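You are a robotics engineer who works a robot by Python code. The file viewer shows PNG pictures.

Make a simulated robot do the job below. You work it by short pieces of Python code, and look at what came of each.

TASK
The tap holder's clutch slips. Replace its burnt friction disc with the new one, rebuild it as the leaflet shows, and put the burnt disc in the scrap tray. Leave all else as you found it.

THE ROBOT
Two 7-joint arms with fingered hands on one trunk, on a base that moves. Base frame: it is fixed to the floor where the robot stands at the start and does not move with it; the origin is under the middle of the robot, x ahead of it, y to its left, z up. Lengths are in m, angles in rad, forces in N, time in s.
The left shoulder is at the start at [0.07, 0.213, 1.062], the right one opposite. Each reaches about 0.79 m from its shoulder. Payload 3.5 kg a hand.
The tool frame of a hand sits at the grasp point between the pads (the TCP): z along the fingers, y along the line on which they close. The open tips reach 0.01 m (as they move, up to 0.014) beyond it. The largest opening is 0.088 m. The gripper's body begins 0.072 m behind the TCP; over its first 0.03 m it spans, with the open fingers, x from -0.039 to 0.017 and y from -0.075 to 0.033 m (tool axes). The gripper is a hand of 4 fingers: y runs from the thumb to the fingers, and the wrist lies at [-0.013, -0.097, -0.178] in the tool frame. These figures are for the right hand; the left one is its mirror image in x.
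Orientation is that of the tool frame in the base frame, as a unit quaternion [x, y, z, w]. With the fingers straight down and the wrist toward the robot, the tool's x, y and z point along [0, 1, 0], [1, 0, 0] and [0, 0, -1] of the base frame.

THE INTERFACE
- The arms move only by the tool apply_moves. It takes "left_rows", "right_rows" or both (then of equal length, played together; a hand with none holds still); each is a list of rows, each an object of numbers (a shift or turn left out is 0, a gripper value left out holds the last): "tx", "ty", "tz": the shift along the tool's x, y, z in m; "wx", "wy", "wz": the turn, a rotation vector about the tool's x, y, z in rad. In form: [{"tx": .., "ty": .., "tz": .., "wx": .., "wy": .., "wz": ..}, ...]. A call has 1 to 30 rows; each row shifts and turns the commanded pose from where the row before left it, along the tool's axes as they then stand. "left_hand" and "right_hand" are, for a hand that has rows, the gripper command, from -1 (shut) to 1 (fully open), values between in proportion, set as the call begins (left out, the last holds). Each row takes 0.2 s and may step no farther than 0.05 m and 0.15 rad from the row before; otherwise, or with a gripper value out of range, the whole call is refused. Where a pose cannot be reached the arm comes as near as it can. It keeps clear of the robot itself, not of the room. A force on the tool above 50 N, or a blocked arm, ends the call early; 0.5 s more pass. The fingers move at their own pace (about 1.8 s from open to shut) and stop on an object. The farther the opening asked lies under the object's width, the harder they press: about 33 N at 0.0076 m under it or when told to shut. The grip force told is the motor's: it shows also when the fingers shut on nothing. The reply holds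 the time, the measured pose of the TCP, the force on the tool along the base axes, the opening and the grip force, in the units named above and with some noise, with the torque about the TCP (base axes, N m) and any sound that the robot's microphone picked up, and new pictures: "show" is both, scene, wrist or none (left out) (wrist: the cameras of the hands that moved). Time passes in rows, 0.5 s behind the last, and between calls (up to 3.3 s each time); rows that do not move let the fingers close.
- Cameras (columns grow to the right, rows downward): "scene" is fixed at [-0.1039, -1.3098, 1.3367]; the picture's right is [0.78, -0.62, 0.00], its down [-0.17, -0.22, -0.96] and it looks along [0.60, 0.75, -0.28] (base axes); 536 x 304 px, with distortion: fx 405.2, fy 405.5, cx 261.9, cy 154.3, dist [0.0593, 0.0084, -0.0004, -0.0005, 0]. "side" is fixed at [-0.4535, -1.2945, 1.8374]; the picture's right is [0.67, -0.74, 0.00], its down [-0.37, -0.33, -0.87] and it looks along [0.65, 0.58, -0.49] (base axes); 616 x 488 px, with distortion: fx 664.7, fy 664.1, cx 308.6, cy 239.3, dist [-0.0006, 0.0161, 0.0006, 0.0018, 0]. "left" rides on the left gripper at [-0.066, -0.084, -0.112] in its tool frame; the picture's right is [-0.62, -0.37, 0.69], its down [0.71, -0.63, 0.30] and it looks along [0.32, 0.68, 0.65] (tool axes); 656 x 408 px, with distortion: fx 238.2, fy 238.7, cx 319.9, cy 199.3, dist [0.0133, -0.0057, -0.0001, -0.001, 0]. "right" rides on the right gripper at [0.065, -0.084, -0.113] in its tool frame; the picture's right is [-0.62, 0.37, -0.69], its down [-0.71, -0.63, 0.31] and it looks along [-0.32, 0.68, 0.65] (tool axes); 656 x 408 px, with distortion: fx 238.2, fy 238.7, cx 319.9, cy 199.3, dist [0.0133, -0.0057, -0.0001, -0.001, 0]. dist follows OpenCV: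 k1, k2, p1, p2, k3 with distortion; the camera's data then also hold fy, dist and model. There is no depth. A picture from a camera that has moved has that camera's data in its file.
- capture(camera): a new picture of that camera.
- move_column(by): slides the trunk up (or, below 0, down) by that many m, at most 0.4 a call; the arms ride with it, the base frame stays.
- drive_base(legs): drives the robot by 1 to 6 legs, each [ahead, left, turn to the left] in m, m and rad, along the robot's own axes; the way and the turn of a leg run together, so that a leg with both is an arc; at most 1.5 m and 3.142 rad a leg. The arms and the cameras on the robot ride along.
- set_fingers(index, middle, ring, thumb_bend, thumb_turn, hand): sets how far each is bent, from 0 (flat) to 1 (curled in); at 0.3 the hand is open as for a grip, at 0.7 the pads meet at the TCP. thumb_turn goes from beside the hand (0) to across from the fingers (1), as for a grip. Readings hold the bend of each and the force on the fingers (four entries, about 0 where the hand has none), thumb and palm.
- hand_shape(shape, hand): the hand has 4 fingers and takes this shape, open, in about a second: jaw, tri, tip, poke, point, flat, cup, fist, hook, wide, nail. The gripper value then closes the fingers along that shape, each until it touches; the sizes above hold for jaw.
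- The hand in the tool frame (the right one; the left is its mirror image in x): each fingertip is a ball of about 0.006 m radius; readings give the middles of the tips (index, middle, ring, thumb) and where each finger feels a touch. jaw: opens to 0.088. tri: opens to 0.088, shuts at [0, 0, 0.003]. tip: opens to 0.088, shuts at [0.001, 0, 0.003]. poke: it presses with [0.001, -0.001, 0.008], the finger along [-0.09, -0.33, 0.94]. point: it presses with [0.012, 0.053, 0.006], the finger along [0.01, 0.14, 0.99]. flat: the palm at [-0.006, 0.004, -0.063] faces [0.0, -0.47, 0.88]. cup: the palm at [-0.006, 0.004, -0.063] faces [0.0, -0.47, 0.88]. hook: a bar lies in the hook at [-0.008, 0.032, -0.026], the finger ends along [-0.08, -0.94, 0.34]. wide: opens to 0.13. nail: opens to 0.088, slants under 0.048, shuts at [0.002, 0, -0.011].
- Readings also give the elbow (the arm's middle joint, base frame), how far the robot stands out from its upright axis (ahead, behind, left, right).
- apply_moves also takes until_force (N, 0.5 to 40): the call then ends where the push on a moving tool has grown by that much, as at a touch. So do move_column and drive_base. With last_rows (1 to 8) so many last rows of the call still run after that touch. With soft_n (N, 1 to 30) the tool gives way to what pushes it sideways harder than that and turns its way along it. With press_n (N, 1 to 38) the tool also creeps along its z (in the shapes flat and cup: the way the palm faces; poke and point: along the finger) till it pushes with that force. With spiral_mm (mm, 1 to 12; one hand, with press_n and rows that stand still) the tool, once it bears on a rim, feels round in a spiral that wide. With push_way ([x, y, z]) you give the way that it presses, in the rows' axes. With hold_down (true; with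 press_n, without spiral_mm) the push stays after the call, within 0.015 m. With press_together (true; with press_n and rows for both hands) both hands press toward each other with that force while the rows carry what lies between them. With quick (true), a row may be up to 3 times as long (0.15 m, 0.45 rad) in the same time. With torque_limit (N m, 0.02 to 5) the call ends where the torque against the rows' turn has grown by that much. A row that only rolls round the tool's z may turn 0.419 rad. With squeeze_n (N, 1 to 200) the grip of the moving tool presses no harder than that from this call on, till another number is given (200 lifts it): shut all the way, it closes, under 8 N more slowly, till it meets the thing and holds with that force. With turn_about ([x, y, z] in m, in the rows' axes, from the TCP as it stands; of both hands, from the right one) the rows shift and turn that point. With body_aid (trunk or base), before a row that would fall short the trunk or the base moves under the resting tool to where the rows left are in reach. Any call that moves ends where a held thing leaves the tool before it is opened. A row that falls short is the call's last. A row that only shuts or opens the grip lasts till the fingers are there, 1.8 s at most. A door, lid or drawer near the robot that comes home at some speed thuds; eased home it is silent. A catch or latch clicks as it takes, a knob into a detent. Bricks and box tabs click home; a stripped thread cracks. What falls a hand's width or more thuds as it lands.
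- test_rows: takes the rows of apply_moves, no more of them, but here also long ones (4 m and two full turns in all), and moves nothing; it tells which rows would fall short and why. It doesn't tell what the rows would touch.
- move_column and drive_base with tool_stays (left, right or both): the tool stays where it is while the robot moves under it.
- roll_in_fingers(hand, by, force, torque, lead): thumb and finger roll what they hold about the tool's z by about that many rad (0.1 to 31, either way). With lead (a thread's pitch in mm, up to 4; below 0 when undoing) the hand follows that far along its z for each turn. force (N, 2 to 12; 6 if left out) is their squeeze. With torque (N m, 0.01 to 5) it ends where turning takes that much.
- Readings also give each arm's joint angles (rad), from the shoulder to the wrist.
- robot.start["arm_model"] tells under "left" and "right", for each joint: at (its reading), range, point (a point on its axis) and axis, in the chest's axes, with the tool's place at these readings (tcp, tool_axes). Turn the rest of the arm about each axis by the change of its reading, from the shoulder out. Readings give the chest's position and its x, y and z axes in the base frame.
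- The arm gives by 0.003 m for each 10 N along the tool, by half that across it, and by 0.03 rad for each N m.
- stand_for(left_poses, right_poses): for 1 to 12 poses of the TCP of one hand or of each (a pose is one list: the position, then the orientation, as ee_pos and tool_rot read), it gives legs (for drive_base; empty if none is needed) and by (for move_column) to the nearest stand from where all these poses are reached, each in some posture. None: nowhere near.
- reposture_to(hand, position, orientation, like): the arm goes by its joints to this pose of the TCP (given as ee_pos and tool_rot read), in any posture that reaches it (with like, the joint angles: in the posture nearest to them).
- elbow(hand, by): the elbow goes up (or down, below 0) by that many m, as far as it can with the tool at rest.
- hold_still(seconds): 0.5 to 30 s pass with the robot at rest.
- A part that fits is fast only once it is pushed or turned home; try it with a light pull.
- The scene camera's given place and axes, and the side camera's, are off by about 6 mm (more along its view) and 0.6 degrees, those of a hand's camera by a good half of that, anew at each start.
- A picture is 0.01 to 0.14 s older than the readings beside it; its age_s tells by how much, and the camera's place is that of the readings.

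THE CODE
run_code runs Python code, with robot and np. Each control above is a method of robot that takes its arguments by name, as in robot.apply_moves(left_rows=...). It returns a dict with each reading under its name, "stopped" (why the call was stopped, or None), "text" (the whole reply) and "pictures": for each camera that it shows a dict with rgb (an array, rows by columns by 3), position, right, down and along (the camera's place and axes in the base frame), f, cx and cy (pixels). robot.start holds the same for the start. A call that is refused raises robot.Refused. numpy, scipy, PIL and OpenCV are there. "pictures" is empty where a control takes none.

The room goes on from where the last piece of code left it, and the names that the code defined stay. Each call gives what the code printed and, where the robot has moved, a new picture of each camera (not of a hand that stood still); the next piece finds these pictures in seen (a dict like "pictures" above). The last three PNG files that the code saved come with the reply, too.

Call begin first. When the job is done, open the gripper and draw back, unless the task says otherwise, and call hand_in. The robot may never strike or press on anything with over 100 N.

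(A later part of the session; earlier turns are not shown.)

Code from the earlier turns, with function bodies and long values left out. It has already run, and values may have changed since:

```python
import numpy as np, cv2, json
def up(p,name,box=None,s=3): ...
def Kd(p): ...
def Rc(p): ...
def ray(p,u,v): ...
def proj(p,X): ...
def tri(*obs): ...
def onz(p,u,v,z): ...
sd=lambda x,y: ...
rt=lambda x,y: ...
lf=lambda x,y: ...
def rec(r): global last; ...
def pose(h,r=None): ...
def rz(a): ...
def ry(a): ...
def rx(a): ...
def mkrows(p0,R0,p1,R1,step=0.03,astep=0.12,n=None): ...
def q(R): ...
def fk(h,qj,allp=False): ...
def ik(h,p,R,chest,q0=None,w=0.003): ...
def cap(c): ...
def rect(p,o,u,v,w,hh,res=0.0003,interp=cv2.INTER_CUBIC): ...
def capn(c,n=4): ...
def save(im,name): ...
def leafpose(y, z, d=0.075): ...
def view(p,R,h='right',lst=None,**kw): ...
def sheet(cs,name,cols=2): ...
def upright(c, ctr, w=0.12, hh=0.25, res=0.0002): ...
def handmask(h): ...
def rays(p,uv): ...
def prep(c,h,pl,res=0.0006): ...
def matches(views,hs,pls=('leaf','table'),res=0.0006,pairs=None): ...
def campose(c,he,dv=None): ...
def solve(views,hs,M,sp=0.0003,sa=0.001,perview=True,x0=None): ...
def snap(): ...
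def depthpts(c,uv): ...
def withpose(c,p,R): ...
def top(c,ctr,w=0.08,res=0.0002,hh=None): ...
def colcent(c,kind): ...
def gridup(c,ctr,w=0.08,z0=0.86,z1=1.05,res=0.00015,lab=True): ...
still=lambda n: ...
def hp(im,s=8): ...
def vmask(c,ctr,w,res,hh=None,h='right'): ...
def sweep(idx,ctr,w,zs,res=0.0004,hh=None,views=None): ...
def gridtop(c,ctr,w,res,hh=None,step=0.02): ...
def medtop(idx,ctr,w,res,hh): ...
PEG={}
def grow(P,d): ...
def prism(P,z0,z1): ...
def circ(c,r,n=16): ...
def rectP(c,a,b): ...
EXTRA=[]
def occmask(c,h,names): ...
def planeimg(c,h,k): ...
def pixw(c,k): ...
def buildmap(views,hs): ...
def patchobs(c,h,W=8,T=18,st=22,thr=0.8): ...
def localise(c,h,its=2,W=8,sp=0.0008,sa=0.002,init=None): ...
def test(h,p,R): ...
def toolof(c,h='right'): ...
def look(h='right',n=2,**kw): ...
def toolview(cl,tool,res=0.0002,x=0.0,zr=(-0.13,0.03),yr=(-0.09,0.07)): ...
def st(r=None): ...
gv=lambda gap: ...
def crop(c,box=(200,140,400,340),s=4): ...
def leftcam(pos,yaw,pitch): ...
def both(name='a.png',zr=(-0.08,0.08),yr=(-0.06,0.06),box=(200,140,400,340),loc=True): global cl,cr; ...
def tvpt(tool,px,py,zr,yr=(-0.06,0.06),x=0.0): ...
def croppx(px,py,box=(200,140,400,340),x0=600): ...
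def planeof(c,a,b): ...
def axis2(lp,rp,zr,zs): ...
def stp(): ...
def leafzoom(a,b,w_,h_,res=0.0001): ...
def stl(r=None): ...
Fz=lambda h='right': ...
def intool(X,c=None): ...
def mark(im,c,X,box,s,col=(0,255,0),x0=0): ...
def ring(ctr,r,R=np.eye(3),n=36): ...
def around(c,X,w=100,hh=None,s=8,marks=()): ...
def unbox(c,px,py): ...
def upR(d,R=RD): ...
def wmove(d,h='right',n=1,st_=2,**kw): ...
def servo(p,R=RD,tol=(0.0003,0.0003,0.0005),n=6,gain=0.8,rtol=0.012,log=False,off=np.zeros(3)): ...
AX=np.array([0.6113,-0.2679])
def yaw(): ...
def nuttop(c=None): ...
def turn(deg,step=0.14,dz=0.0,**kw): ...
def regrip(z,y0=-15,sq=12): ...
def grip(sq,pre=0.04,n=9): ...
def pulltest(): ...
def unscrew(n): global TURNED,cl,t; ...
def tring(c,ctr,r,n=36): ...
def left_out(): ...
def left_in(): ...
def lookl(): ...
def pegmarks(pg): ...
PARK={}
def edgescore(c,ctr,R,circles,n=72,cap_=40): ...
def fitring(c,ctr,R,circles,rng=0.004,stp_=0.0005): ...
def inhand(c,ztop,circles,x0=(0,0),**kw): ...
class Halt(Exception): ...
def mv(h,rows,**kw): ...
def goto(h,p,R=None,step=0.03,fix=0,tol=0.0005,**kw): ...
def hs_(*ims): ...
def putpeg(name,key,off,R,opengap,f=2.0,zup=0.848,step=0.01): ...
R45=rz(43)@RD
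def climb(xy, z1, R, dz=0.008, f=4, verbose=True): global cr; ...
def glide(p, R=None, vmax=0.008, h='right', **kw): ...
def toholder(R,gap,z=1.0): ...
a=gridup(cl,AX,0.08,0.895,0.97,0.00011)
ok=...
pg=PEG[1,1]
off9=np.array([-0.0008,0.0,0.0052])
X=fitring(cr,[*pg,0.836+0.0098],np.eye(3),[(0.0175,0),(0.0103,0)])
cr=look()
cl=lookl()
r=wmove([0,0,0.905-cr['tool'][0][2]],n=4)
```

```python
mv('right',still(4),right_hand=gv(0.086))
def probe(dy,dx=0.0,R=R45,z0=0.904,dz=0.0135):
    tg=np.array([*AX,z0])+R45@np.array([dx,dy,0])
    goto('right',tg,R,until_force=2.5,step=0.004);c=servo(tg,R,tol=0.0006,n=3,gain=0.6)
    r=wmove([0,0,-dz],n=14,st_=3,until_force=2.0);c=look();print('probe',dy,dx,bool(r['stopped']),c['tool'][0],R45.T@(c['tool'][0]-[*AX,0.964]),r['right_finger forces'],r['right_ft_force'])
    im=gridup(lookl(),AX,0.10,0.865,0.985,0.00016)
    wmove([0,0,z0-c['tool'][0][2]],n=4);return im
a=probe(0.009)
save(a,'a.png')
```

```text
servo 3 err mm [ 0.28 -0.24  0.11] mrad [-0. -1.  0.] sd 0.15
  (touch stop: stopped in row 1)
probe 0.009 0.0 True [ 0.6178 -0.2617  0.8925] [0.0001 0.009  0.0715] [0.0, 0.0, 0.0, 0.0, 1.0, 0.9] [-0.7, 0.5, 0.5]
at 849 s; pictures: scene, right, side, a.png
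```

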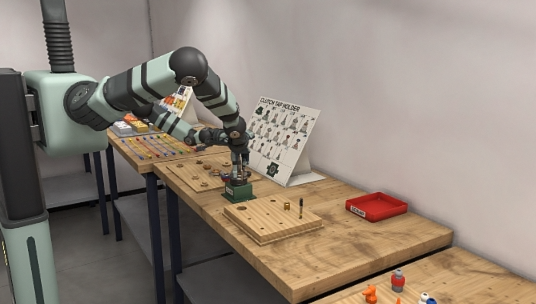

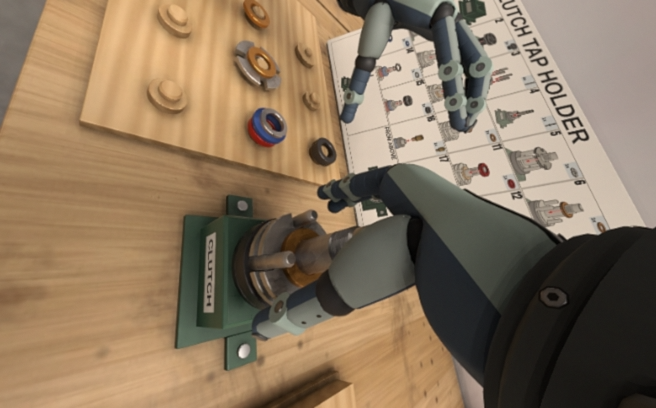

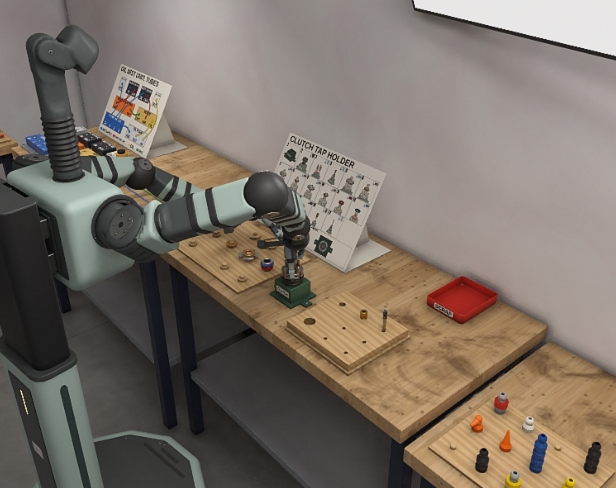

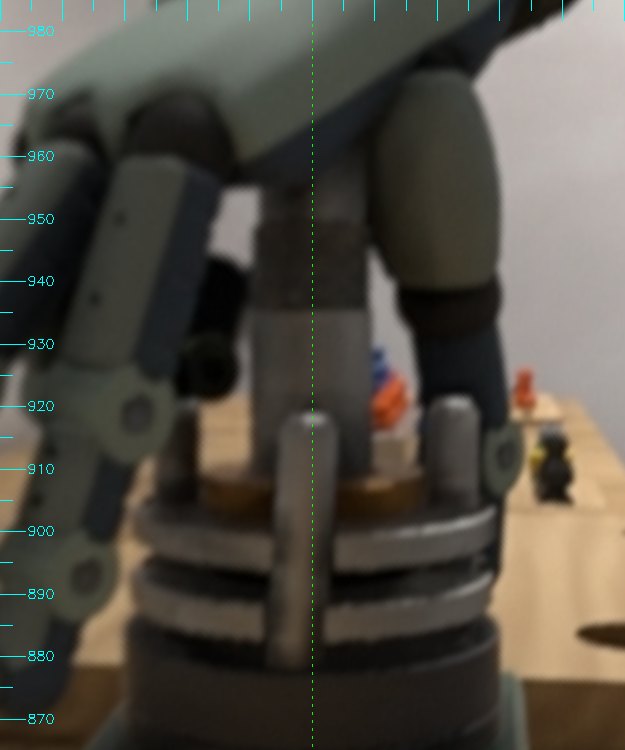

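```python
o7=np.array([0,-0.0065,0]);A7=AX-(R45@o7)[:2]
cr=servo([*A7,0.9044],R45,tol=(0.0005,0.0005,0.0004),gain=0.6)
r=mv('right',still(4),right_hand=gv(0.074),squeeze_n=10);st()
for k in range(4):
    r=mv('right',still(3),right_hand=-1,squeeze_n=10);st()
cr=look();P7=cr;print(cr['tool'][0]);cl=lookl()
save(hs_(gridup(cl,AX,0.09,0.875,0.985,0.00014),around(cr,cr['tool'][0],140,s=5)),'a.png')
```

```text
servo 6 err mm [ 0.16  0.12 -0.36] mrad [-0. -1.  0.] sd 0.15
pos [0.6151, -0.2626, 0.9049] F [0.13, 0.09, 0.17] T [-0.02, -0.02, 0.02] gap 0.075 grip 0.0 ff [0.1, 0.1, 0.0, 0.0, 0.1, 0.0] tips [[6.3, 42.8, 3.7], [-6.5, 42.9, 2.8], [0.1, -44.7, 2.3]] stop None []
pos [0.6152, -0.2626, 0.9049] F [0.2, -0.08, -0.08] T [0.0, 0.0, 0.01] gap 0.0538 grip 10.3 ff [4.9, 4.3, 0.0, 0.0, 8.6, 0.1] tips [[6.2, 25.9, 3.6], [-8.6, 24.7, 3.4], [-0.1, -39.4, 3.1]] stop None [('right_touch', [[0.0065, 0.0216, 0.0021], [-0.0068, 0.0224, 0.0036], None, [-0.0003, -0.0349, 0.0018]])]
pos [0.6155, -0.2626, 0.9048] F [0.87, 0.36, 0.1] T [0.01, -0.05, 0.01] gap 0.0512 grip 10.1 ff [5.0, 4.5, 0.0, 0.0, 8.6, 0.1] tips [[7.7, 24.9, 4.0], [-7.1, 25.2, 3.0], [-0.1, -39.4, 3.1]] stop None [('right_touch', [[0.007, 0.0217, 0.0029], [-0.0068, 0.0209, 0.0017], None, [0.0001, -0.0341, 0.0029]])]
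pos [0.6154, -0.2626, 0.9048] F [1.29, 0.27, -0.25] T [0.01, 0.0, 0.0] gap 0.0512 grip 10.6 ff [5.1, 4.5, 0.0, 0.1, 8.6, 0.0] tips [[7.7, 24.9, 4.0], [-7.1, 25.2, 3.0], [-0.1, -39.4, 3.1]] stop None [('right_touch', [[0.0071, 0.0225, 0.0033], [-0.007, 0.0211, 0.003], None, [0.0006, -0.0354, 0.0028]])]
pos [0.6154, -0.2626, 0.9048] F [0.95, 0.25, 0.18] T [0.01, -0.01, -0.01] gap 0.0512 grip 9.9 ff [5.0, 4.6, 0.0, 0.0, 8.6, 0.0] tips [[7.7, 24.9, 4.0], [-7.1, 25.2, 3.0], [-0.1, -39.4, 3.1]] stop None [('right_touch', [[0.0073, 0.0215, 0.003], [-0.007, 0.0214, 0.0029], None, [-0.0001, -0.0349, 0.0034]])]
[ 0.6162 -0.2635  0.9046]
at 859 s; pictures: scene, right, side, a.png
```

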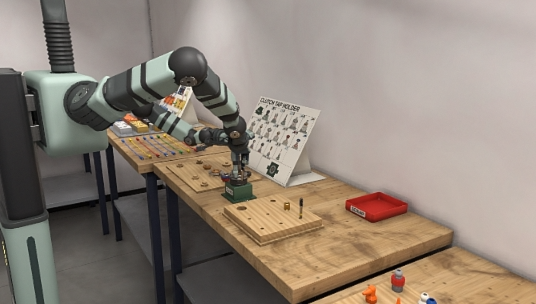

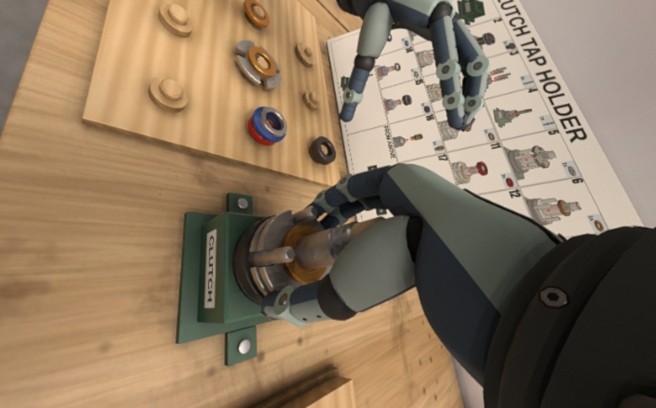

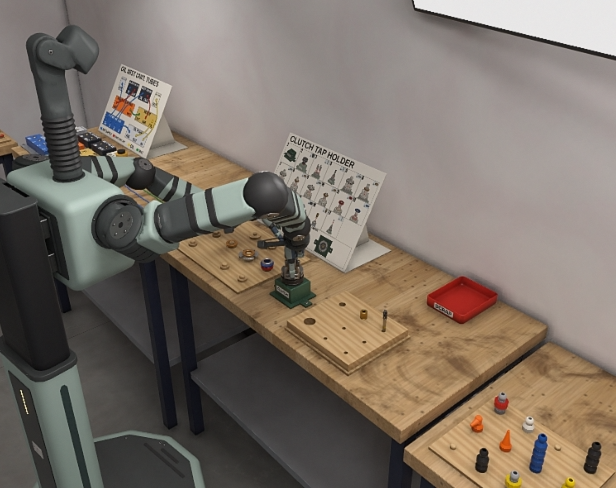

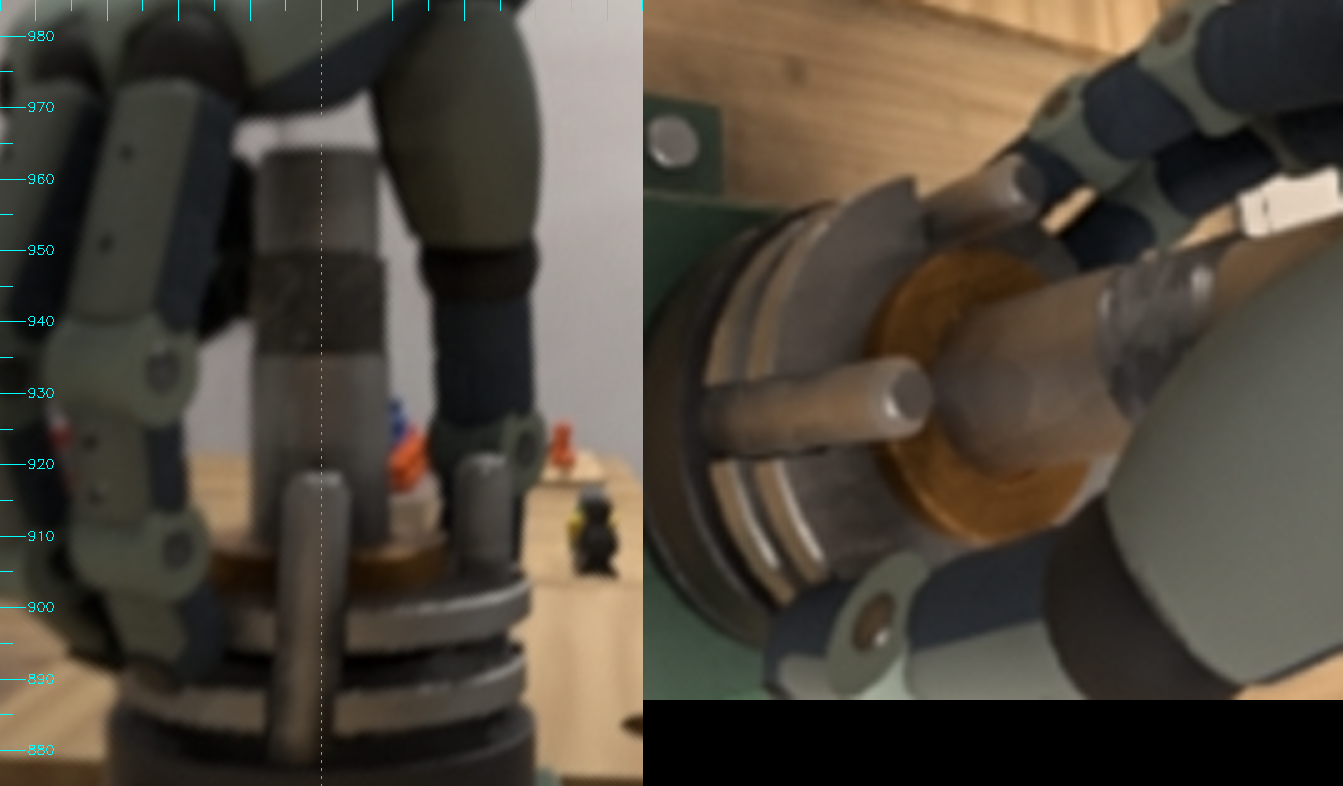

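```python
ok=climb(A7,0.928,R45,dz=0.006);st()
if ok:
    ok=climb(A7,0.983,R45);st();cl=lookl();P7b=cr
    o,mk=inhand(cr,0.0006,[(0.0287,0)],x0=(0,-0.0065));print('plate',o*1e3)
    o2,mk2=inhand(cr,-0.0043,[(0.0175,0),(0.0103,0)],x0=(0,-0.0065));print('disc',o2*1e3)
    save(hs_(gridup(cl,AX,0.08,0.875,1.0,0.00016),around(cr,cr['tool'][0]-[0,0,0.02],150,130,s=6,marks=mk+mk2)),'a.png')
```

```text
at [ 616.2 -263.5  904.6] F [0.95, 0.25, 0.18] gap 0.0512
   at [ 615.9 -263.5  910.4] F [0.91, -0.04, -1.55] gap 0.051
   at [ 616.  -263.4  915.7] F [1.05, -0.26, -1.17] gap 0.0513
   at [ 615.6 -263.4  921.9] F [1.08, -0.06, -1.13] gap 0.0521
   at [ 615.7 -263.5  928.9] F [1.33, 0.14, -1.34] gap 0.0537
pos [0.6154, -0.2624, 0.929] F [1.33, 0.14, -1.34] T [0.0, 0.01, -0.01] gap 0.0537 grip 9.8 ff [5.0, 4.8, 0.1, 0.0, 8.6, 0.1] tips [[6.7, 25.2, 4.4], [-6.9, 25.2, 2.7], [1.0, -39.3, 3.3]] stop None [('right_touch', [[0.0068, 0.0223, 0.0042], [-0.0073, 0.0215, 0.0028], None, [0.0018, -0.0354, 0.0014]])]
   at [ 615.7 -263.5  929. ] F [1.33, 0.14, -1.34] gap 0.0537
   at [ 616.  -264.3  936.4] F [0.47, 1.16, -1.24] gap 0.0522
   at [ 615.7 -263.1  944.4] F [0.73, 0.04, -1.41] gap 0.0525
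   at [ 616.3 -262.4  952.3] F [0.46, -0.03, -0.85] gap 0.053
   at [ 615.5 -264.   960.8] F [-0.1, -0.15, -0.65] gap 0.053
   at [ 616.  -264.6  968.9] F [-0.28, 0.24, -0.85] gap 0.053
   at [ 616.3 -263.5  976.3] F [-0.23, -0.12, -0.92] gap 0.053
   at [ 617.4 -262.8  983.7] F [-0.22, -0.06, -0.67] gap 0.053
pos [0.6173, -0.2628, 0.9844] F [-0.22, -0.06, -0.67] T [-0.03, -0.04, 0.02] gap 0.053 grip 10.0 ff [4.5, 4.3, 0.1, 0.1, 8.7, 0.0] tips [[6.7, 25.2, 4.4], [-6.9, 25.2, 2.7], [-0.2, -39.5, 3.0]] stop None [('right_touch', [[0.0071, 0.0206, 0.0046], [-0.0074, 0.0205, 0.003], None, [0.0001, -0.036, 0.0024]])]
plate [ 2.8248 -7.3427  0.6   ]
disc [ 1.0765 -7.5366 -4.3   ]
at 878 s; pictures: scene, right, side, a.png
```

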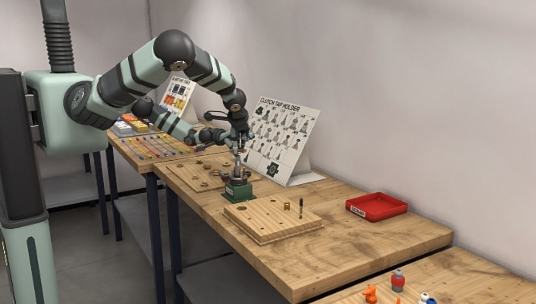

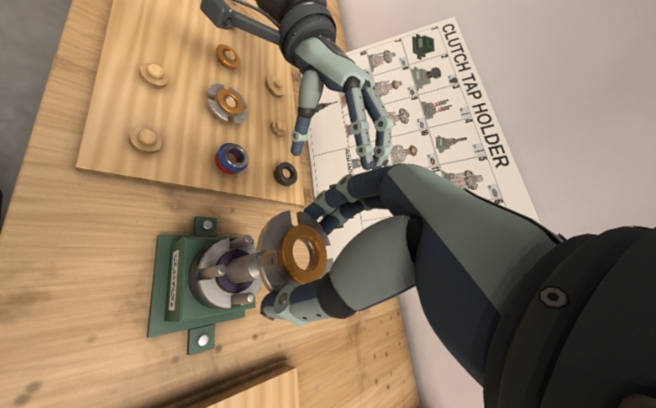

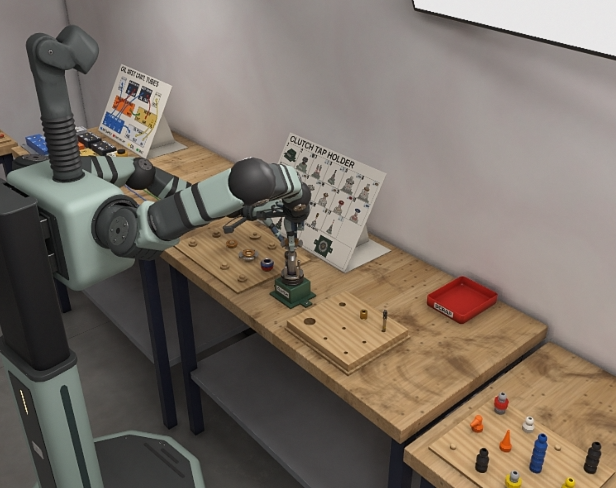

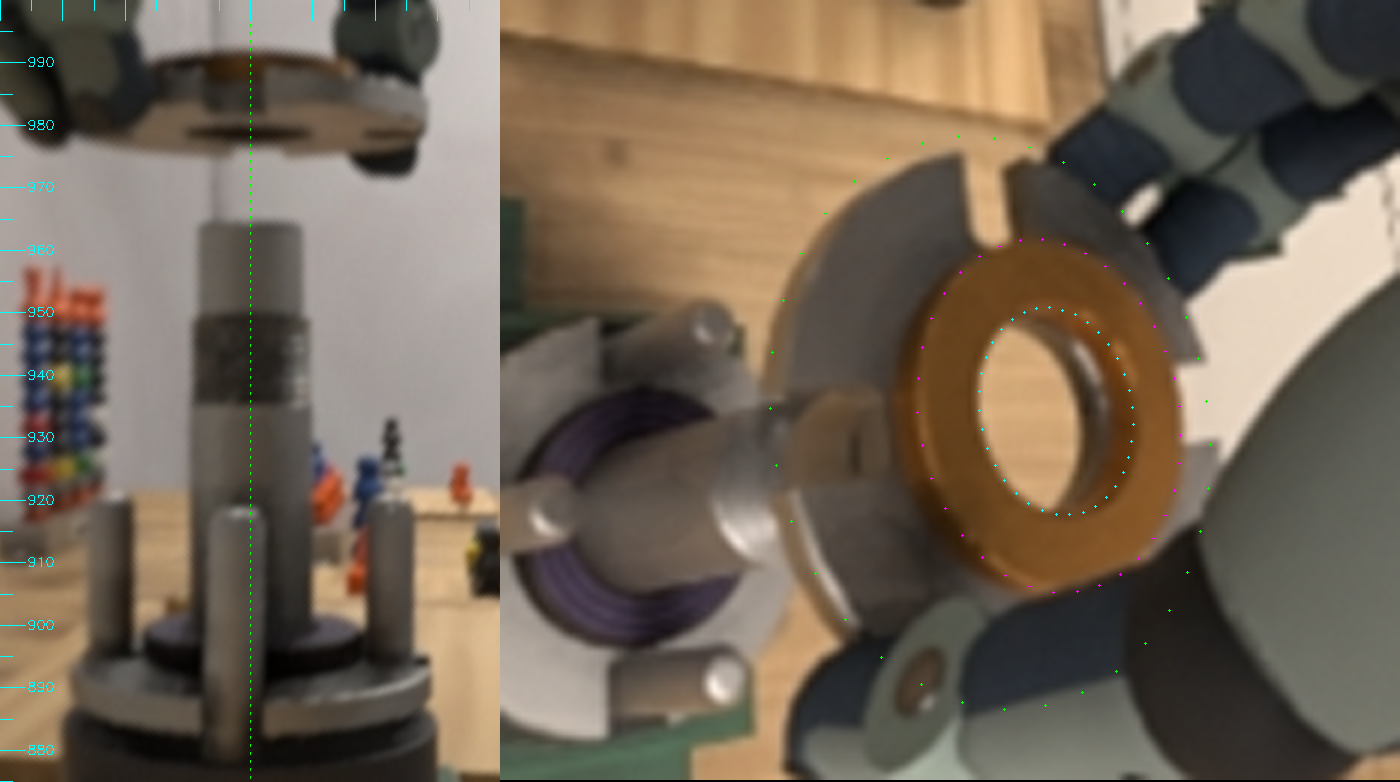

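```python
left_out()
pg=PEG[0,1];off7=np.array([0.0008,-0.0073,0.0055]);tg=pg-(R45@off7)[:2]
glide([*tg,0.985],R45,vmax=0.012);glide([*tg,0.862],R45,vmax=0.012);st()
putpeg('p7',(0,1),off7,R45,0.08,f=2.0)
cr=look();X=fitring(cr,[*pg,0.8355+0.0098],np.eye(3),[(0.0175,0),(0.0103,0)]);print(X,pg);PARK['p7']['at']=X
save(gridtop(cr,[*pg,0.8405],0.08,0.00016,step=0.01),'b.png')
EXTRA.append(prism(circ(pg,0.032),0.83,0.847))
toholder(R45,0.078)
servo([*A7,0.99],R45,tol=0.001,n=2)
goto('right',[*A7,0.915],R45,until_force=2);cr=servo([*A7,0.913],R45,tol=0.0006,n=3,gain=0.6)
r=wmove([0,0,-0.017],n=12,st_=3,until_force=2.0);st()
cr=look();print(cr['tool'][0],A7);cl=lookl()
save(hs_(gridup(cl,AX,0.09,0.865,0.975,0.00014),around(cr,cr['tool'][0],140,s=5)),'a.png')
```

```text
pos [0.5831, -0.0332, 0.862] F [-0.01, -0.08, -1.08] T [0.02, 0.01, -0.02] gap 0.0493 grip 9.8 ff [4.7, 4.1, 0.1, 0.1, 8.5, 0.0] tips [[6.7, 25.2, 4.4], [-6.9, 25.2, 2.7], [1.1, -40.3, 2.0]] stop None [('right_touch', [[0.0069, 0.0207, 0.0034], [-0.0071, 0.0207, 0.0031], None, [0.0004, -0.0363, 0.002]])]
servo 1 err mm [-0.36 -0.16 -0.29] mrad [-4. -1. -0.] sd 0.61
  (touch stop: stopped in row 1)
touch True underside at [ 0.5754 -0.0362  0.8352] F [-1.0, -0.1, 0.3] 0.0492
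[ 0.5745 -0.0364  0.8453] [ 0.5756 -0.0364]
servo 2 err mm [-0.34 -0.13 -0.88] mrad [ 2. -2.  1.] sd 0.23
servo 1 err mm [0.13 0.43 0.36] mrad [ 2. -2.  1.] sd 0.16
pos [0.618, -0.2651, 0.8951] F [-0.32, -0.36, 0.2] T [0.02, -0.01, 0.04] gap 0.08 grip 0.1 ff [0.0, 0.0, 0.0, 0.1, 0.3, 0.2] tips [[7.4, 44.8, 3.7], [-7.0, 44.6, 2.7], [-0.1, -45.2, 2.4]] stop None [('right_touch', [None, None, None, [0.0054, -0.0144, -0.0693]])]
[ 0.6181 -0.2656  0.8952] [ 0.6161 -0.2635]
at 920 s; pictures: scene, right, left, side, b.png, a.png
```

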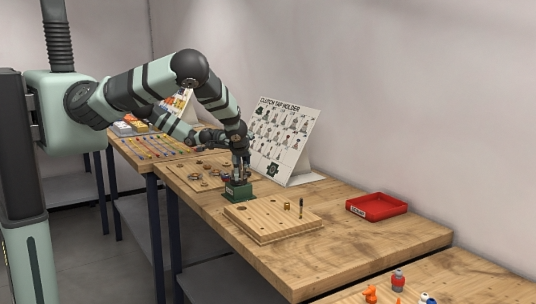

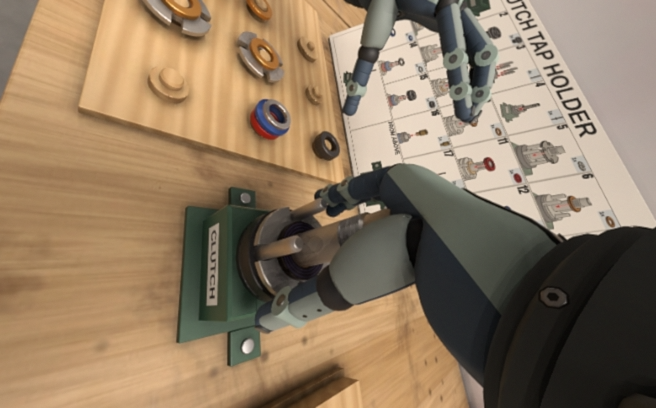

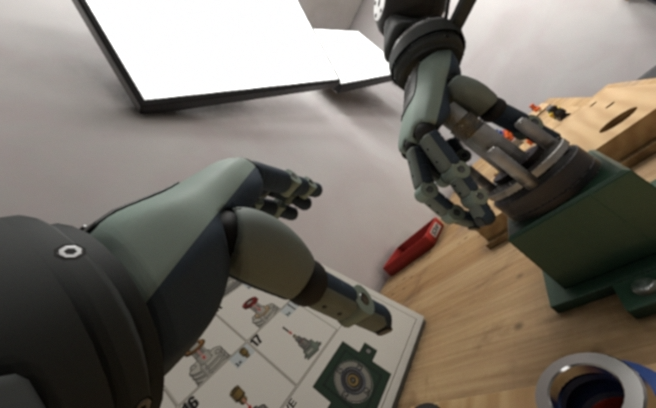

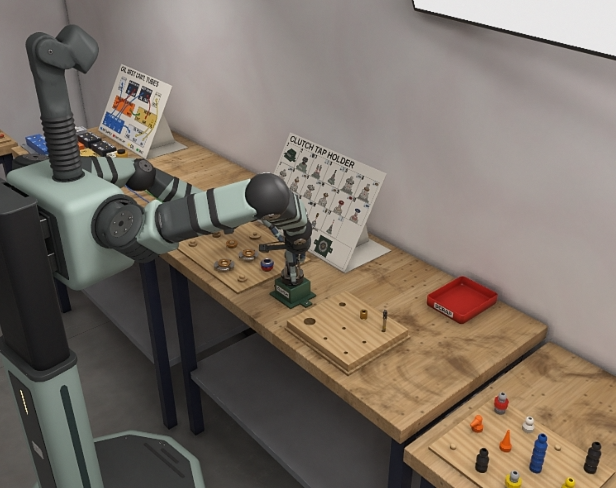

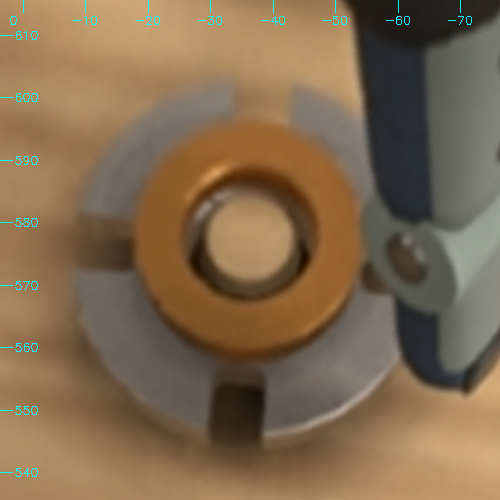

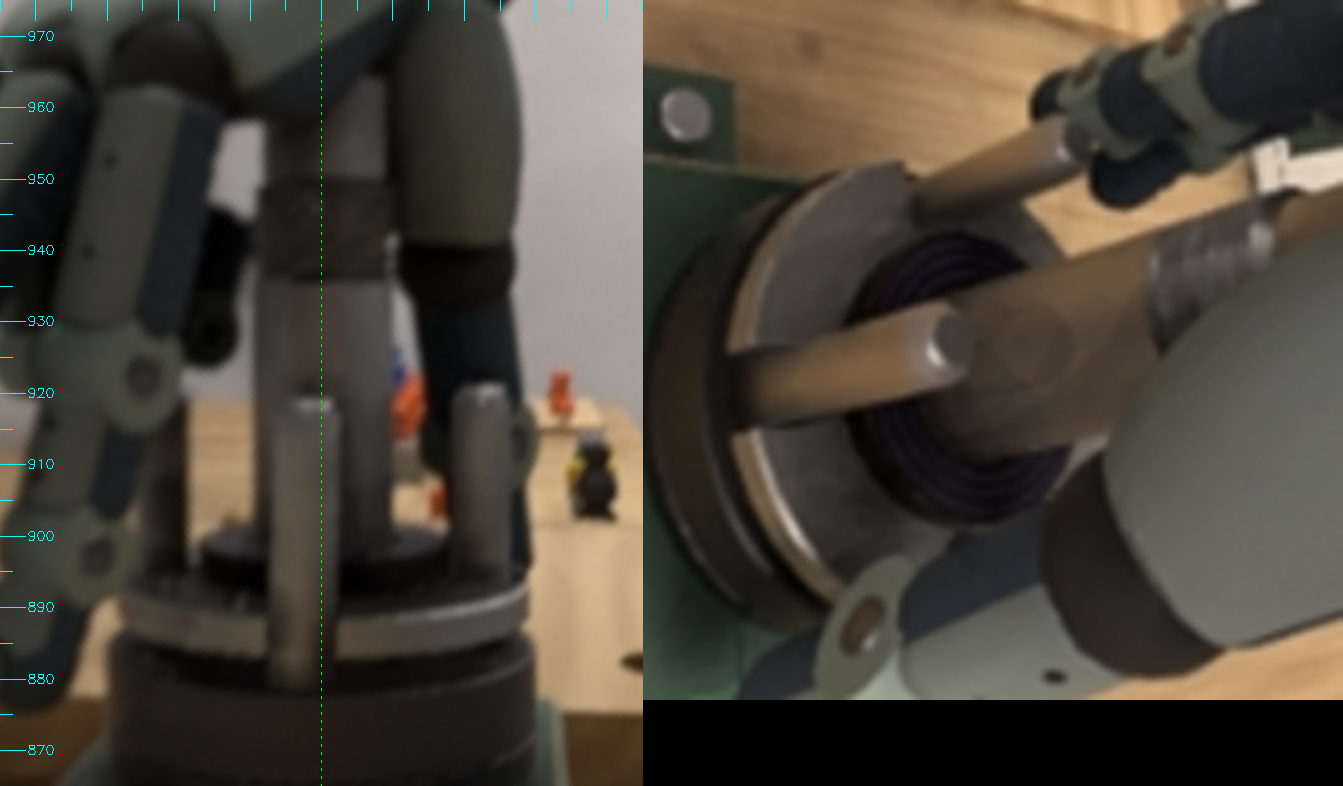

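```python
o5=np.array([-0.001,-0.006,0]);A5=AX-(R45@o5)[:2]
cr=servo([*A5,0.8953],R45,tol=(0.0005,0.0005,0.0004),gain=0.6);st()
r=mv('right',still(4),right_hand=gv(0.074),squeeze_n=10);st()
for k in range(3):
    r=mv('right',still(3),right_hand=-1,squeeze_n=10);st()
cr=look();P5=cr;print(cr['tool'][0]);cl=lookl()
save(hs_(gridup(cl,AX,0.09,0.865,0.975,0.00014),around(cr,cr['tool'][0],140,s=5)),'a.png')
```

```text
servo 3 err mm [ 0.2  -0.31  0.07] mrad [ 2. -2.  1.] sd 0.15
pos [0.6138, -0.2619, 0.8957] F [-0.5, -0.01, -0.22] T [0.0, 0.0, -0.02] gap 0.08 grip 0.0 ff [0.0, 0.0, 0.1, 0.1, 0.0, 0.1] tips [[7.4, 44.8, 3.7], [-7.0, 44.6, 2.7], [-0.1, -45.2, 2.4]] stop None []
pos [0.6138, -0.2619, 0.8957] F [0.0, 0.03, -0.15] T [0.02, -0.01, 0.03] gap 0.0752 grip 0.1 ff [0.1, 0.1, 0.0, 0.0, 0.1, 0.0] tips [[6.2, 43.2, 3.1], [-7.8, 42.8, 3.0], [-0.9, -44.5, 3.2]] stop None []
pos [0.6143, -0.2616, 0.8956] F [0.82, 0.4, 0.04] T [0.01, -0.03, -0.01] gap 0.0579 grip 9.2 ff [4.1, 5.1, 0.1, 0.0, 6.9, 0.0] tips [[6.5, 24.9, 2.8], [-6.7, 25.0, 2.7], [0.0, -39.3, 4.0]] stop None [('right_touch', [[0.0063, 0.0223, 0.0028], [-0.0058, 0.022, 0.0045], None, [-0.0004, -0.0348, 0.0014]])]
pos [0.6142, -0.2616, 0.8956] F [1.92, 1.3, -0.12] T [0.03, -0.03, -0.01] gap 0.0579 grip 10.2 ff [4.1, 5.2, 0.1, 0.0, 7.0, 0.0] tips [[6.5, 24.9, 2.8], [-6.7, 25.0, 2.7], [0.0, -39.3, 4.0]] stop None [('right_touch', [[0.0052, 0.0218, 0.0026], [-0.0062, 0.0215, 0.0048], None, [0.0002, -0.0353, 0.0006]])]
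pos [0.6142, -0.2616, 0.8956] F [1.76, 1.45, -0.25] T [0.01, -0.02, 0.02] gap 0.0579 grip 9.6 ff [4.1, 5.4, 0.0, 0.1, 7.1, 0.1] tips [[6.5, 24.9, 2.8], [-6.7, 25.0, 2.7], [0.0, -40.2, 3.2]] stop None [('right_touch', [[0.0065, 0.0224, 0.0028], [-0.0059, 0.0215, 0.0052], None, [-0.0005, -0.035, 0.001]])]
[ 0.6152 -0.2624  0.8951]
at 928 s; pictures: scene, right, side, a.png
```

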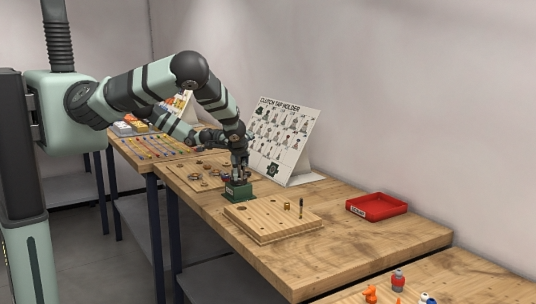

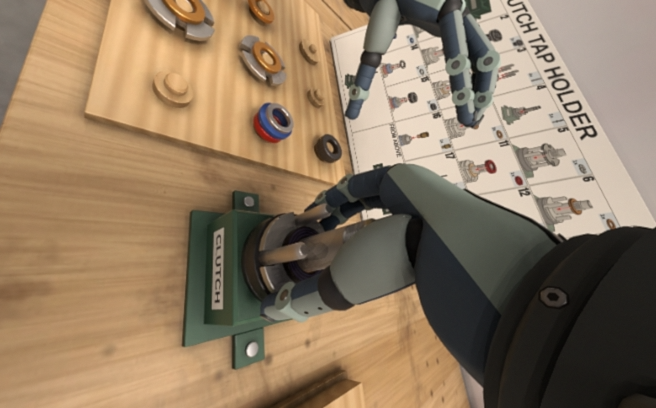

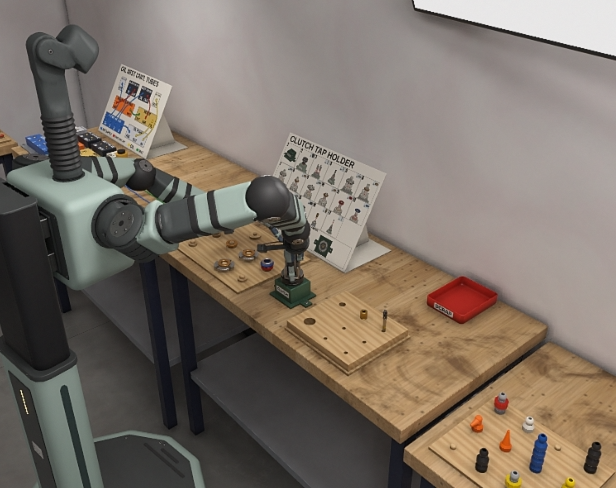

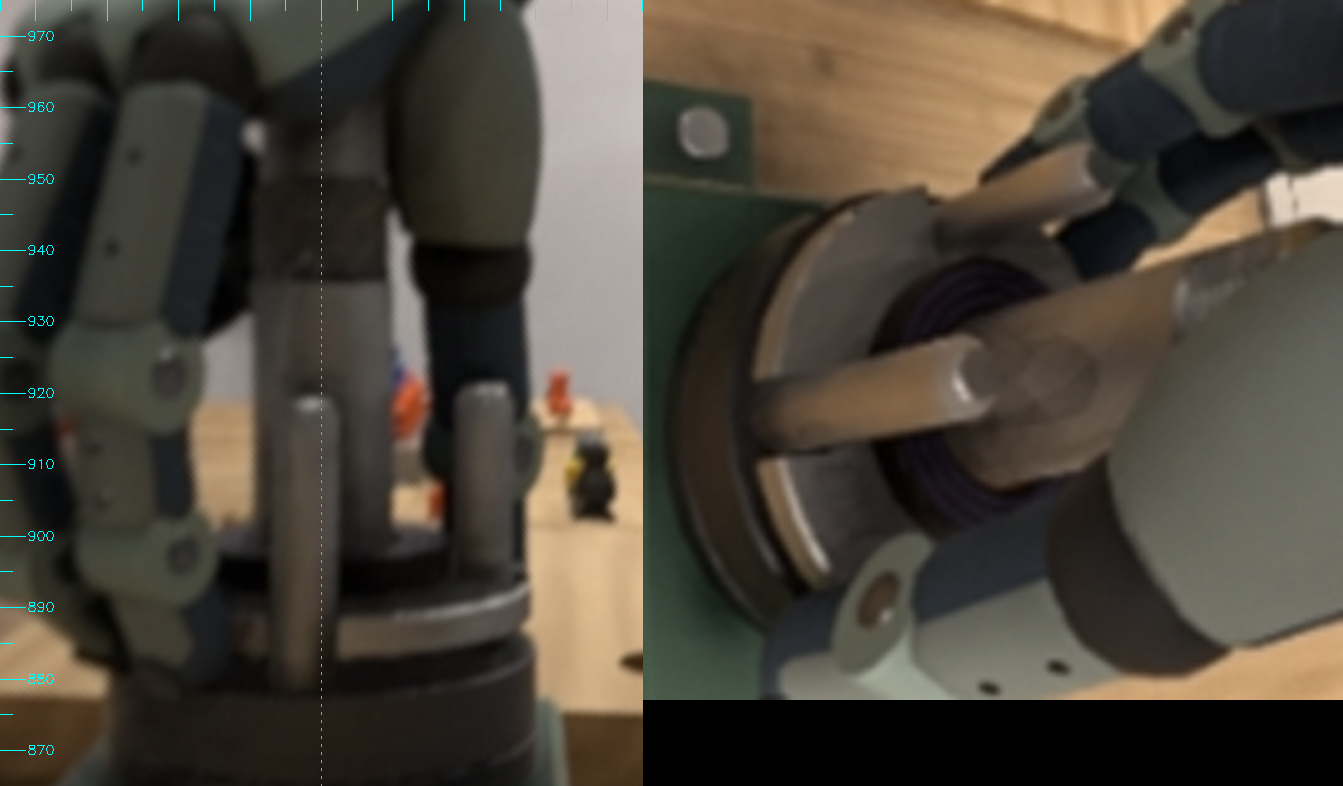

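```python
A5=A5+(R45@np.array([0,0.0007,0]))[:2]
ok=climb(A5,0.905,R45,dz=0.0035);st();cl=lookl();a=gridup(cl,AX,0.08,0.87,0.97,0.00014)
if ok: ok=climb(A5,0.932,R45,dz=0.006);st()
cl=lookl();save(hs_(a,gridup(cl,AX,0.08,0.87,0.97,0.00014)),'a.png')
```

```text
at [ 615.2 -262.4  895.1] F [1.76, 1.45, -0.25] gap 0.0579
   at [ 615.1 -262.6  898.5] F [0.95, 0.95, -1.56] gap 0.0577
   at [ 614.5 -262.6  902.1] F [1.75, 0.22, -1.32] gap 0.0575
   at [ 615.2 -262.8  905.2] F [0.22, 0.49, -1.0] gap 0.0571
pos [0.6158, -0.2612, 0.9063] F [0.22, 0.49, -1.0] T [0.04, 0.01, 0.01] gap 0.0571 grip 10.4 ff [3.8, 4.4, 0.0, 0.0, 7.1, 0.0] tips [[6.6, 23.4, 3.3], [-7.1, 24.5, 2.9], [0.1, -40.7, 4.3]] stop None [('right_touch', [[0.0065, 0.0213, 0.0029], [-0.0057, 0.0207, 0.003], None, [0.0005, -0.0361, 0.0008]])]
   at [ 615.2 -262.8  905.2] F [0.22, 0.49, -1.0] gap 0.0571
   at [ 615.2 -262.   910.3] F [0.78, -0.36, -1.3] gap 0.0571
   at [ 616.6 -262.9  916.4] F [-0.22, 0.56, -1.13] gap 0.0564
   at [ 615.3 -262.5  922.4] F [1.1, -0.04, -1.43] gap 0.0564
   at [ 615.3 -263.   928. ] F [0.2, 0.38, -1.2] gap 0.0564
   at [ 615.8 -262.9  933.6] F [0.34, 0.18, -1.03] gap 0.0561
   at [ 614.8 -262.8  932.3] F [0.76, 0.4, -0.7] gap 0.0568
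pos [0.6138, -0.2625, 0.9331] F [0.76, 0.4, -0.7] T [0.01, 0.0, 0.03] gap 0.0568 grip 10.1 ff [3.4, 4.6, 0.0, 0.1, 6.5, 0.0] tips [[7.1, 23.9, 3.8], [-7.2, 24.1, 3.2], [-1.5, -40.8, 3.6]] stop None [('right_touch', [[0.0062, 0.0206, 0.0027], [-0.0057, 0.0213, 0.0029], None, [0.0, -0.0362, 0.0008]])]
at 940 s; pictures: scene, right, side, a.png
```

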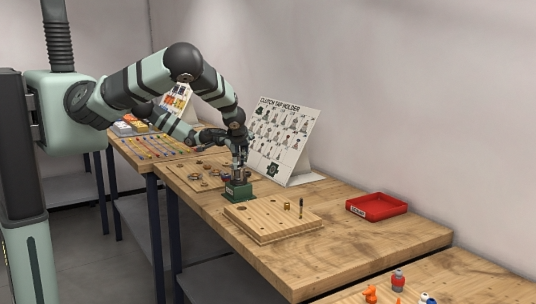

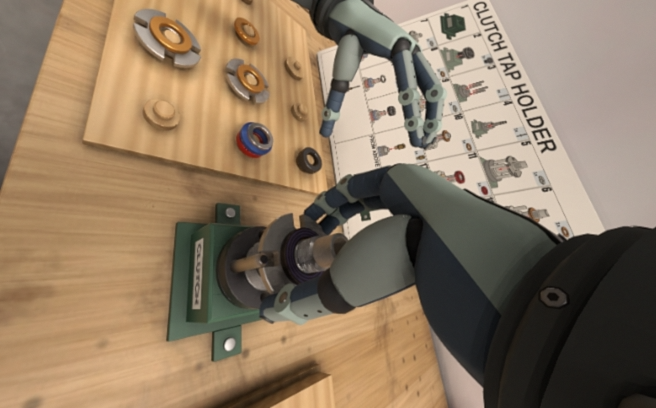

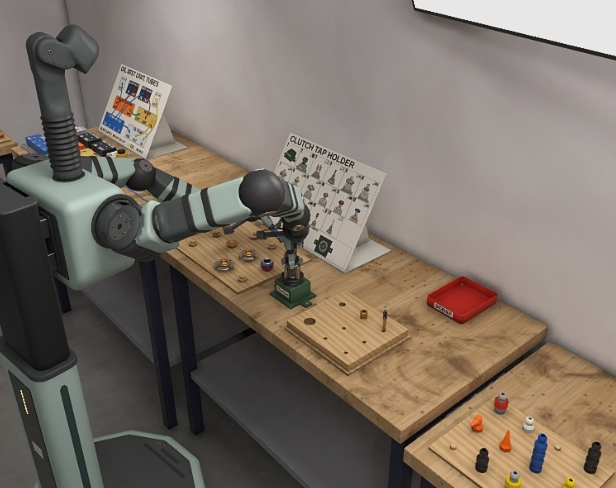

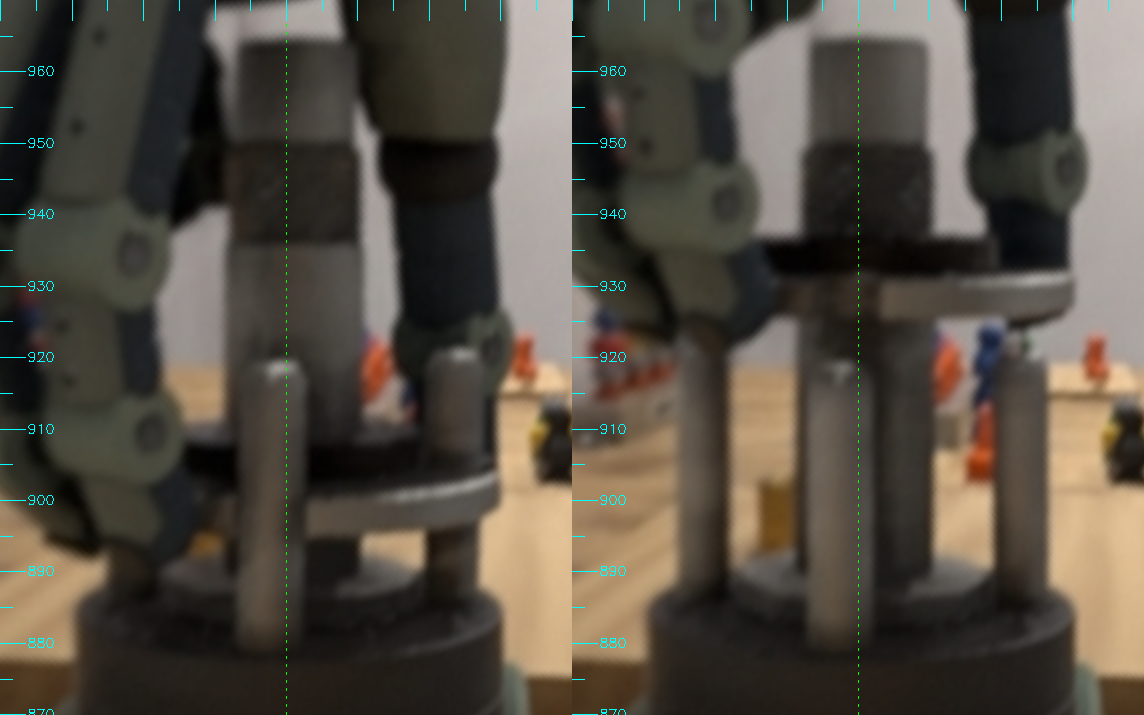

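```python
ok=climb(A5,0.983,R45);st();assert ok
cl=lookl();P5b=cr
o2,mk2=inhand(cr,-0.0043,[(0.0175,0),(0.0103,0)],x0=(-0.001,-0.008));print('disc',o2*1e3)
save(hs_(gridup(cl,AX,0.08,0.875,1.0,0.00016),around(cr,cr['tool'][0]-[0,0,0.02],150,130,s=6,marks=mk2)),'a.png')
```

```text
at [ 614.8 -262.8  932.3] F [0.76, 0.4, -0.7] gap 0.0568
   at [ 615.6 -262.3  940.2] F [0.09, 0.06, -0.9] gap 0.0568
   at [ 616.  -261.6  947.7] F [0.26, 0.15, -0.62] gap 0.0568
   at [ 614.9 -262.   956.3] F [0.08, -0.21, -0.93] gap 0.0568
   at [ 614.8 -262.1  963.9] F [-0.12, -0.23, -1.04] gap 0.0559
   at [ 615.9 -262.5  972.4] F [-0.05, -0.16, -0.75] gap 0.0559
   at [ 616.7 -264.3  980.1] F [0.25, -0.17, -1.03] gap 0.0558
   at [ 616.3 -262.8  983.5] F [-0.08, -0.17, -0.91] gap 0.0558
pos [0.6163, -0.2615, 0.9837] F [-0.08, -0.17, -0.91] T [0.03, -0.01, -0.01] gap 0.0558 grip 9.6 ff [3.5, 4.0, 0.0, 0.1, 7.0, 0.0] tips [[7.1, 23.9, 3.8], [-7.2, 24.1, 3.2], [0.1, -41.0, 3.4]] stop None [('right_touch', [[0.0056, 0.0207, 0.0028], [-0.0064, 0.0197, 0.0033], None, [0.0003, -0.0365, 0.0006]])]
disc [-0.6295 -8.178  -4.3   ]
at 952 s; pictures: scene, right, side, a.png
```

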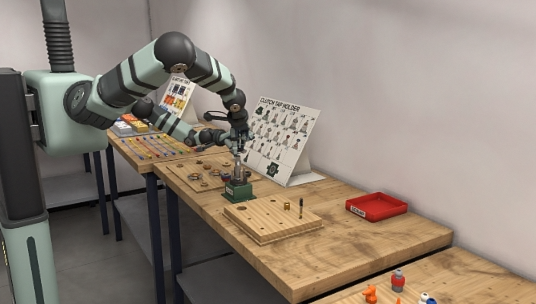

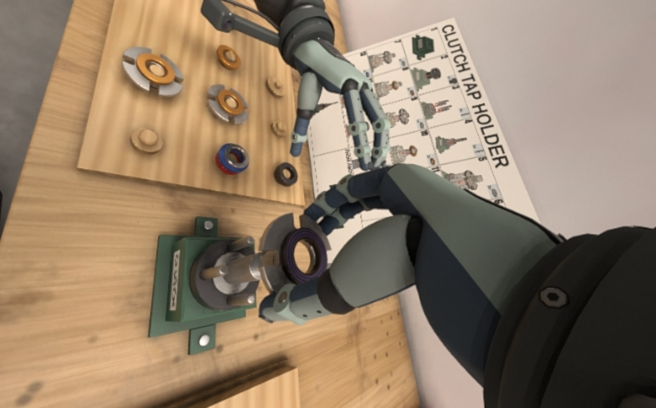

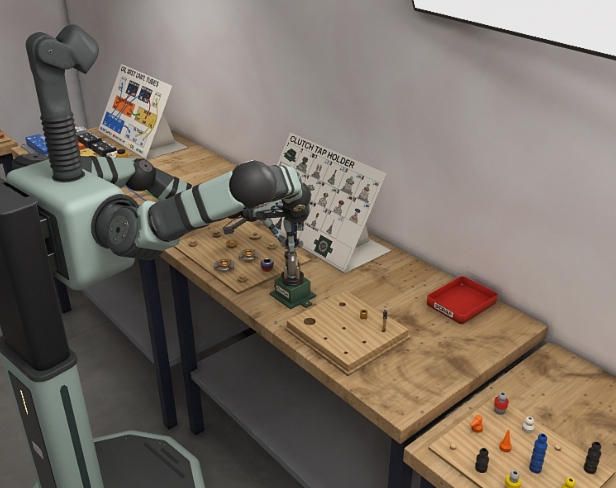

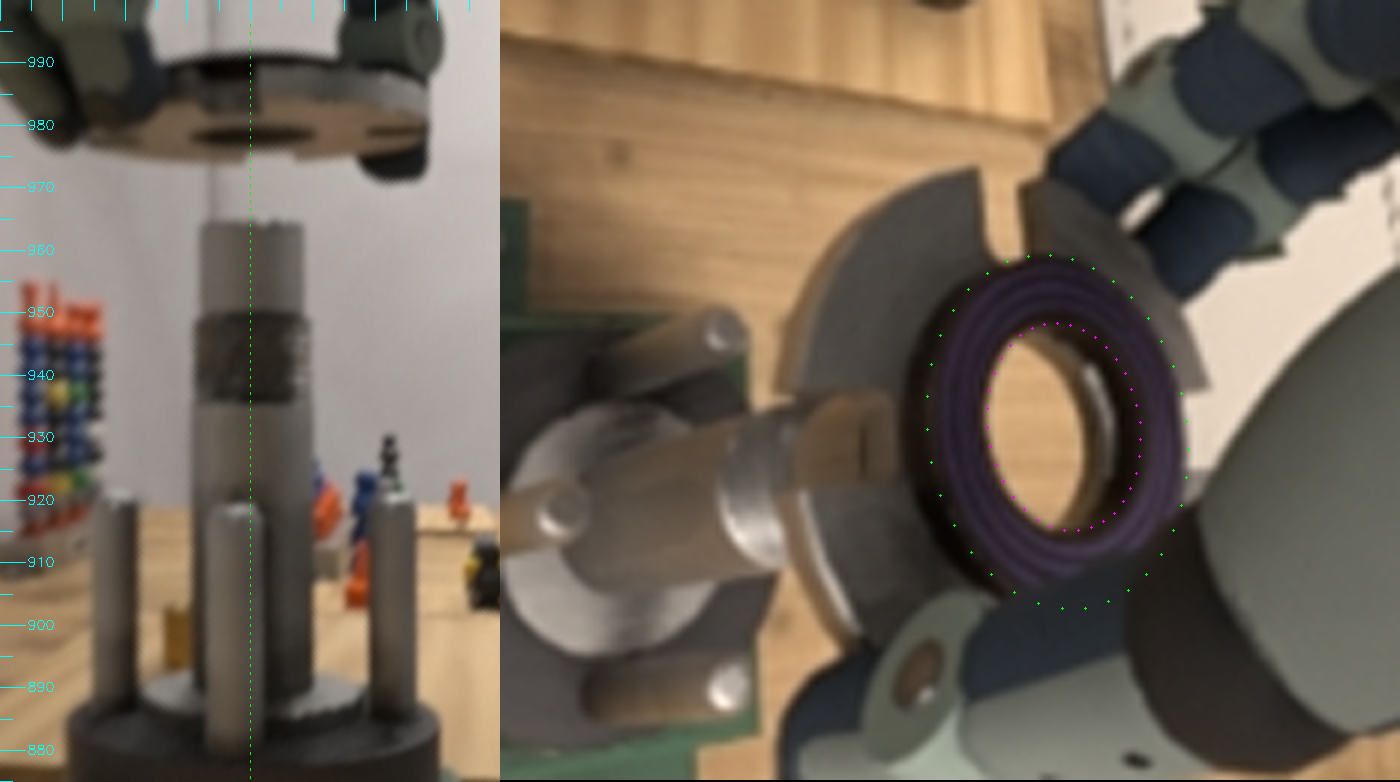

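```python
left_out()
pg=PEG[0,0];off5=np.array([-0.0006,-0.008,0.0055]);tg=pg-(R45@off5)[:2]
glide([*tg,0.985],R45,vmax=0.012);glide([*tg,0.862],R45,vmax=0.012);st()
putpeg('p5',(0,0),off5,R45,0.08,f=2.0)
cr=look();XB=fitring(cr,[*pg,0.8355+0.0098],np.eye(3),[(0.0175,0),(0.0103,0)]);print(XB,pg,cr['inf']);PARK['p5']['at']=XB
save(gridtop(cr,[*pg,0.8405],0.08,0.00016,step=0.01),'b.png')
EXTRA.append(prism(circ(pg,0.032),0.83,0.847))
wmove([0,0,0.02],n=2)
rec(robot.hand_shape(shape='nail',hand='right'))
r=mv('right',still(8),right_hand=gv(0.041));st()
LP=leftcam([0.50,0.09,0.905],-70,58);print(LP[0],test('left',*LP))
```

```text
pos [0.5702, -0.1141, 0.8627] F [-0.48, 0.06, -1.17] T [0.02, -0.01, 0.02] gap 0.0543 grip 10.4 ff [4.0, 5.7, 0.0, 0.0, 9.3, 0.0] tips [[6.3, 23.6, 4.5], [-7.3, 23.8, 2.3], [-1.1, -40.2, 3.7]] stop None [('right_touch', [[0.0065, 0.0201, 0.0037], [-0.0057, 0.0205, 0.0029], None, [-0.001, -0.037, 0.0024]])]
servo 1 err mm [ 0.12 -0.04 -0.33] mrad [ 0. -2.  1.] sd 0.34
  (touch stop: stopped in row 1)
touch True underside at [ 0.5645 -0.121   0.8359] F [0.0, 0.4, -0.4] 0.0544
[ 0.5645 -0.1218  0.8453] [ 0.5648 -0.1205] {'n': 699, 'sd': 0.36, 'rms': 0.077, 'd': array([ 0.8,  0.3, -0.1, -1.1, -0.6,  2.9])}
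pos [0.5682, -0.1161, 0.8922] F [0.11, -0.01, 0.01] T [0.04, 0.04, 0.03] gap 0.041 grip 0.0 ff [0.0, 0.0, 0.1, 0.0, 0.0, 0.0] tips [[1.2, 26.0, -10.6], [-7.4, -3.8, -38.5], [1.3, -26.7, -11.3]] stop None []
[ 0.6097 -0.0185  0.9169] every row is in reach
left fingertips at the last pose, as now bent (base frame): [[0.615, -0.047, 0.957], [0.628, -0.044, 0.958], [0.641, -0.036, 0.959], [0.601, 0.005, 0.874]]
at 977 s; pictures: scene, right, left, side, b.png
```

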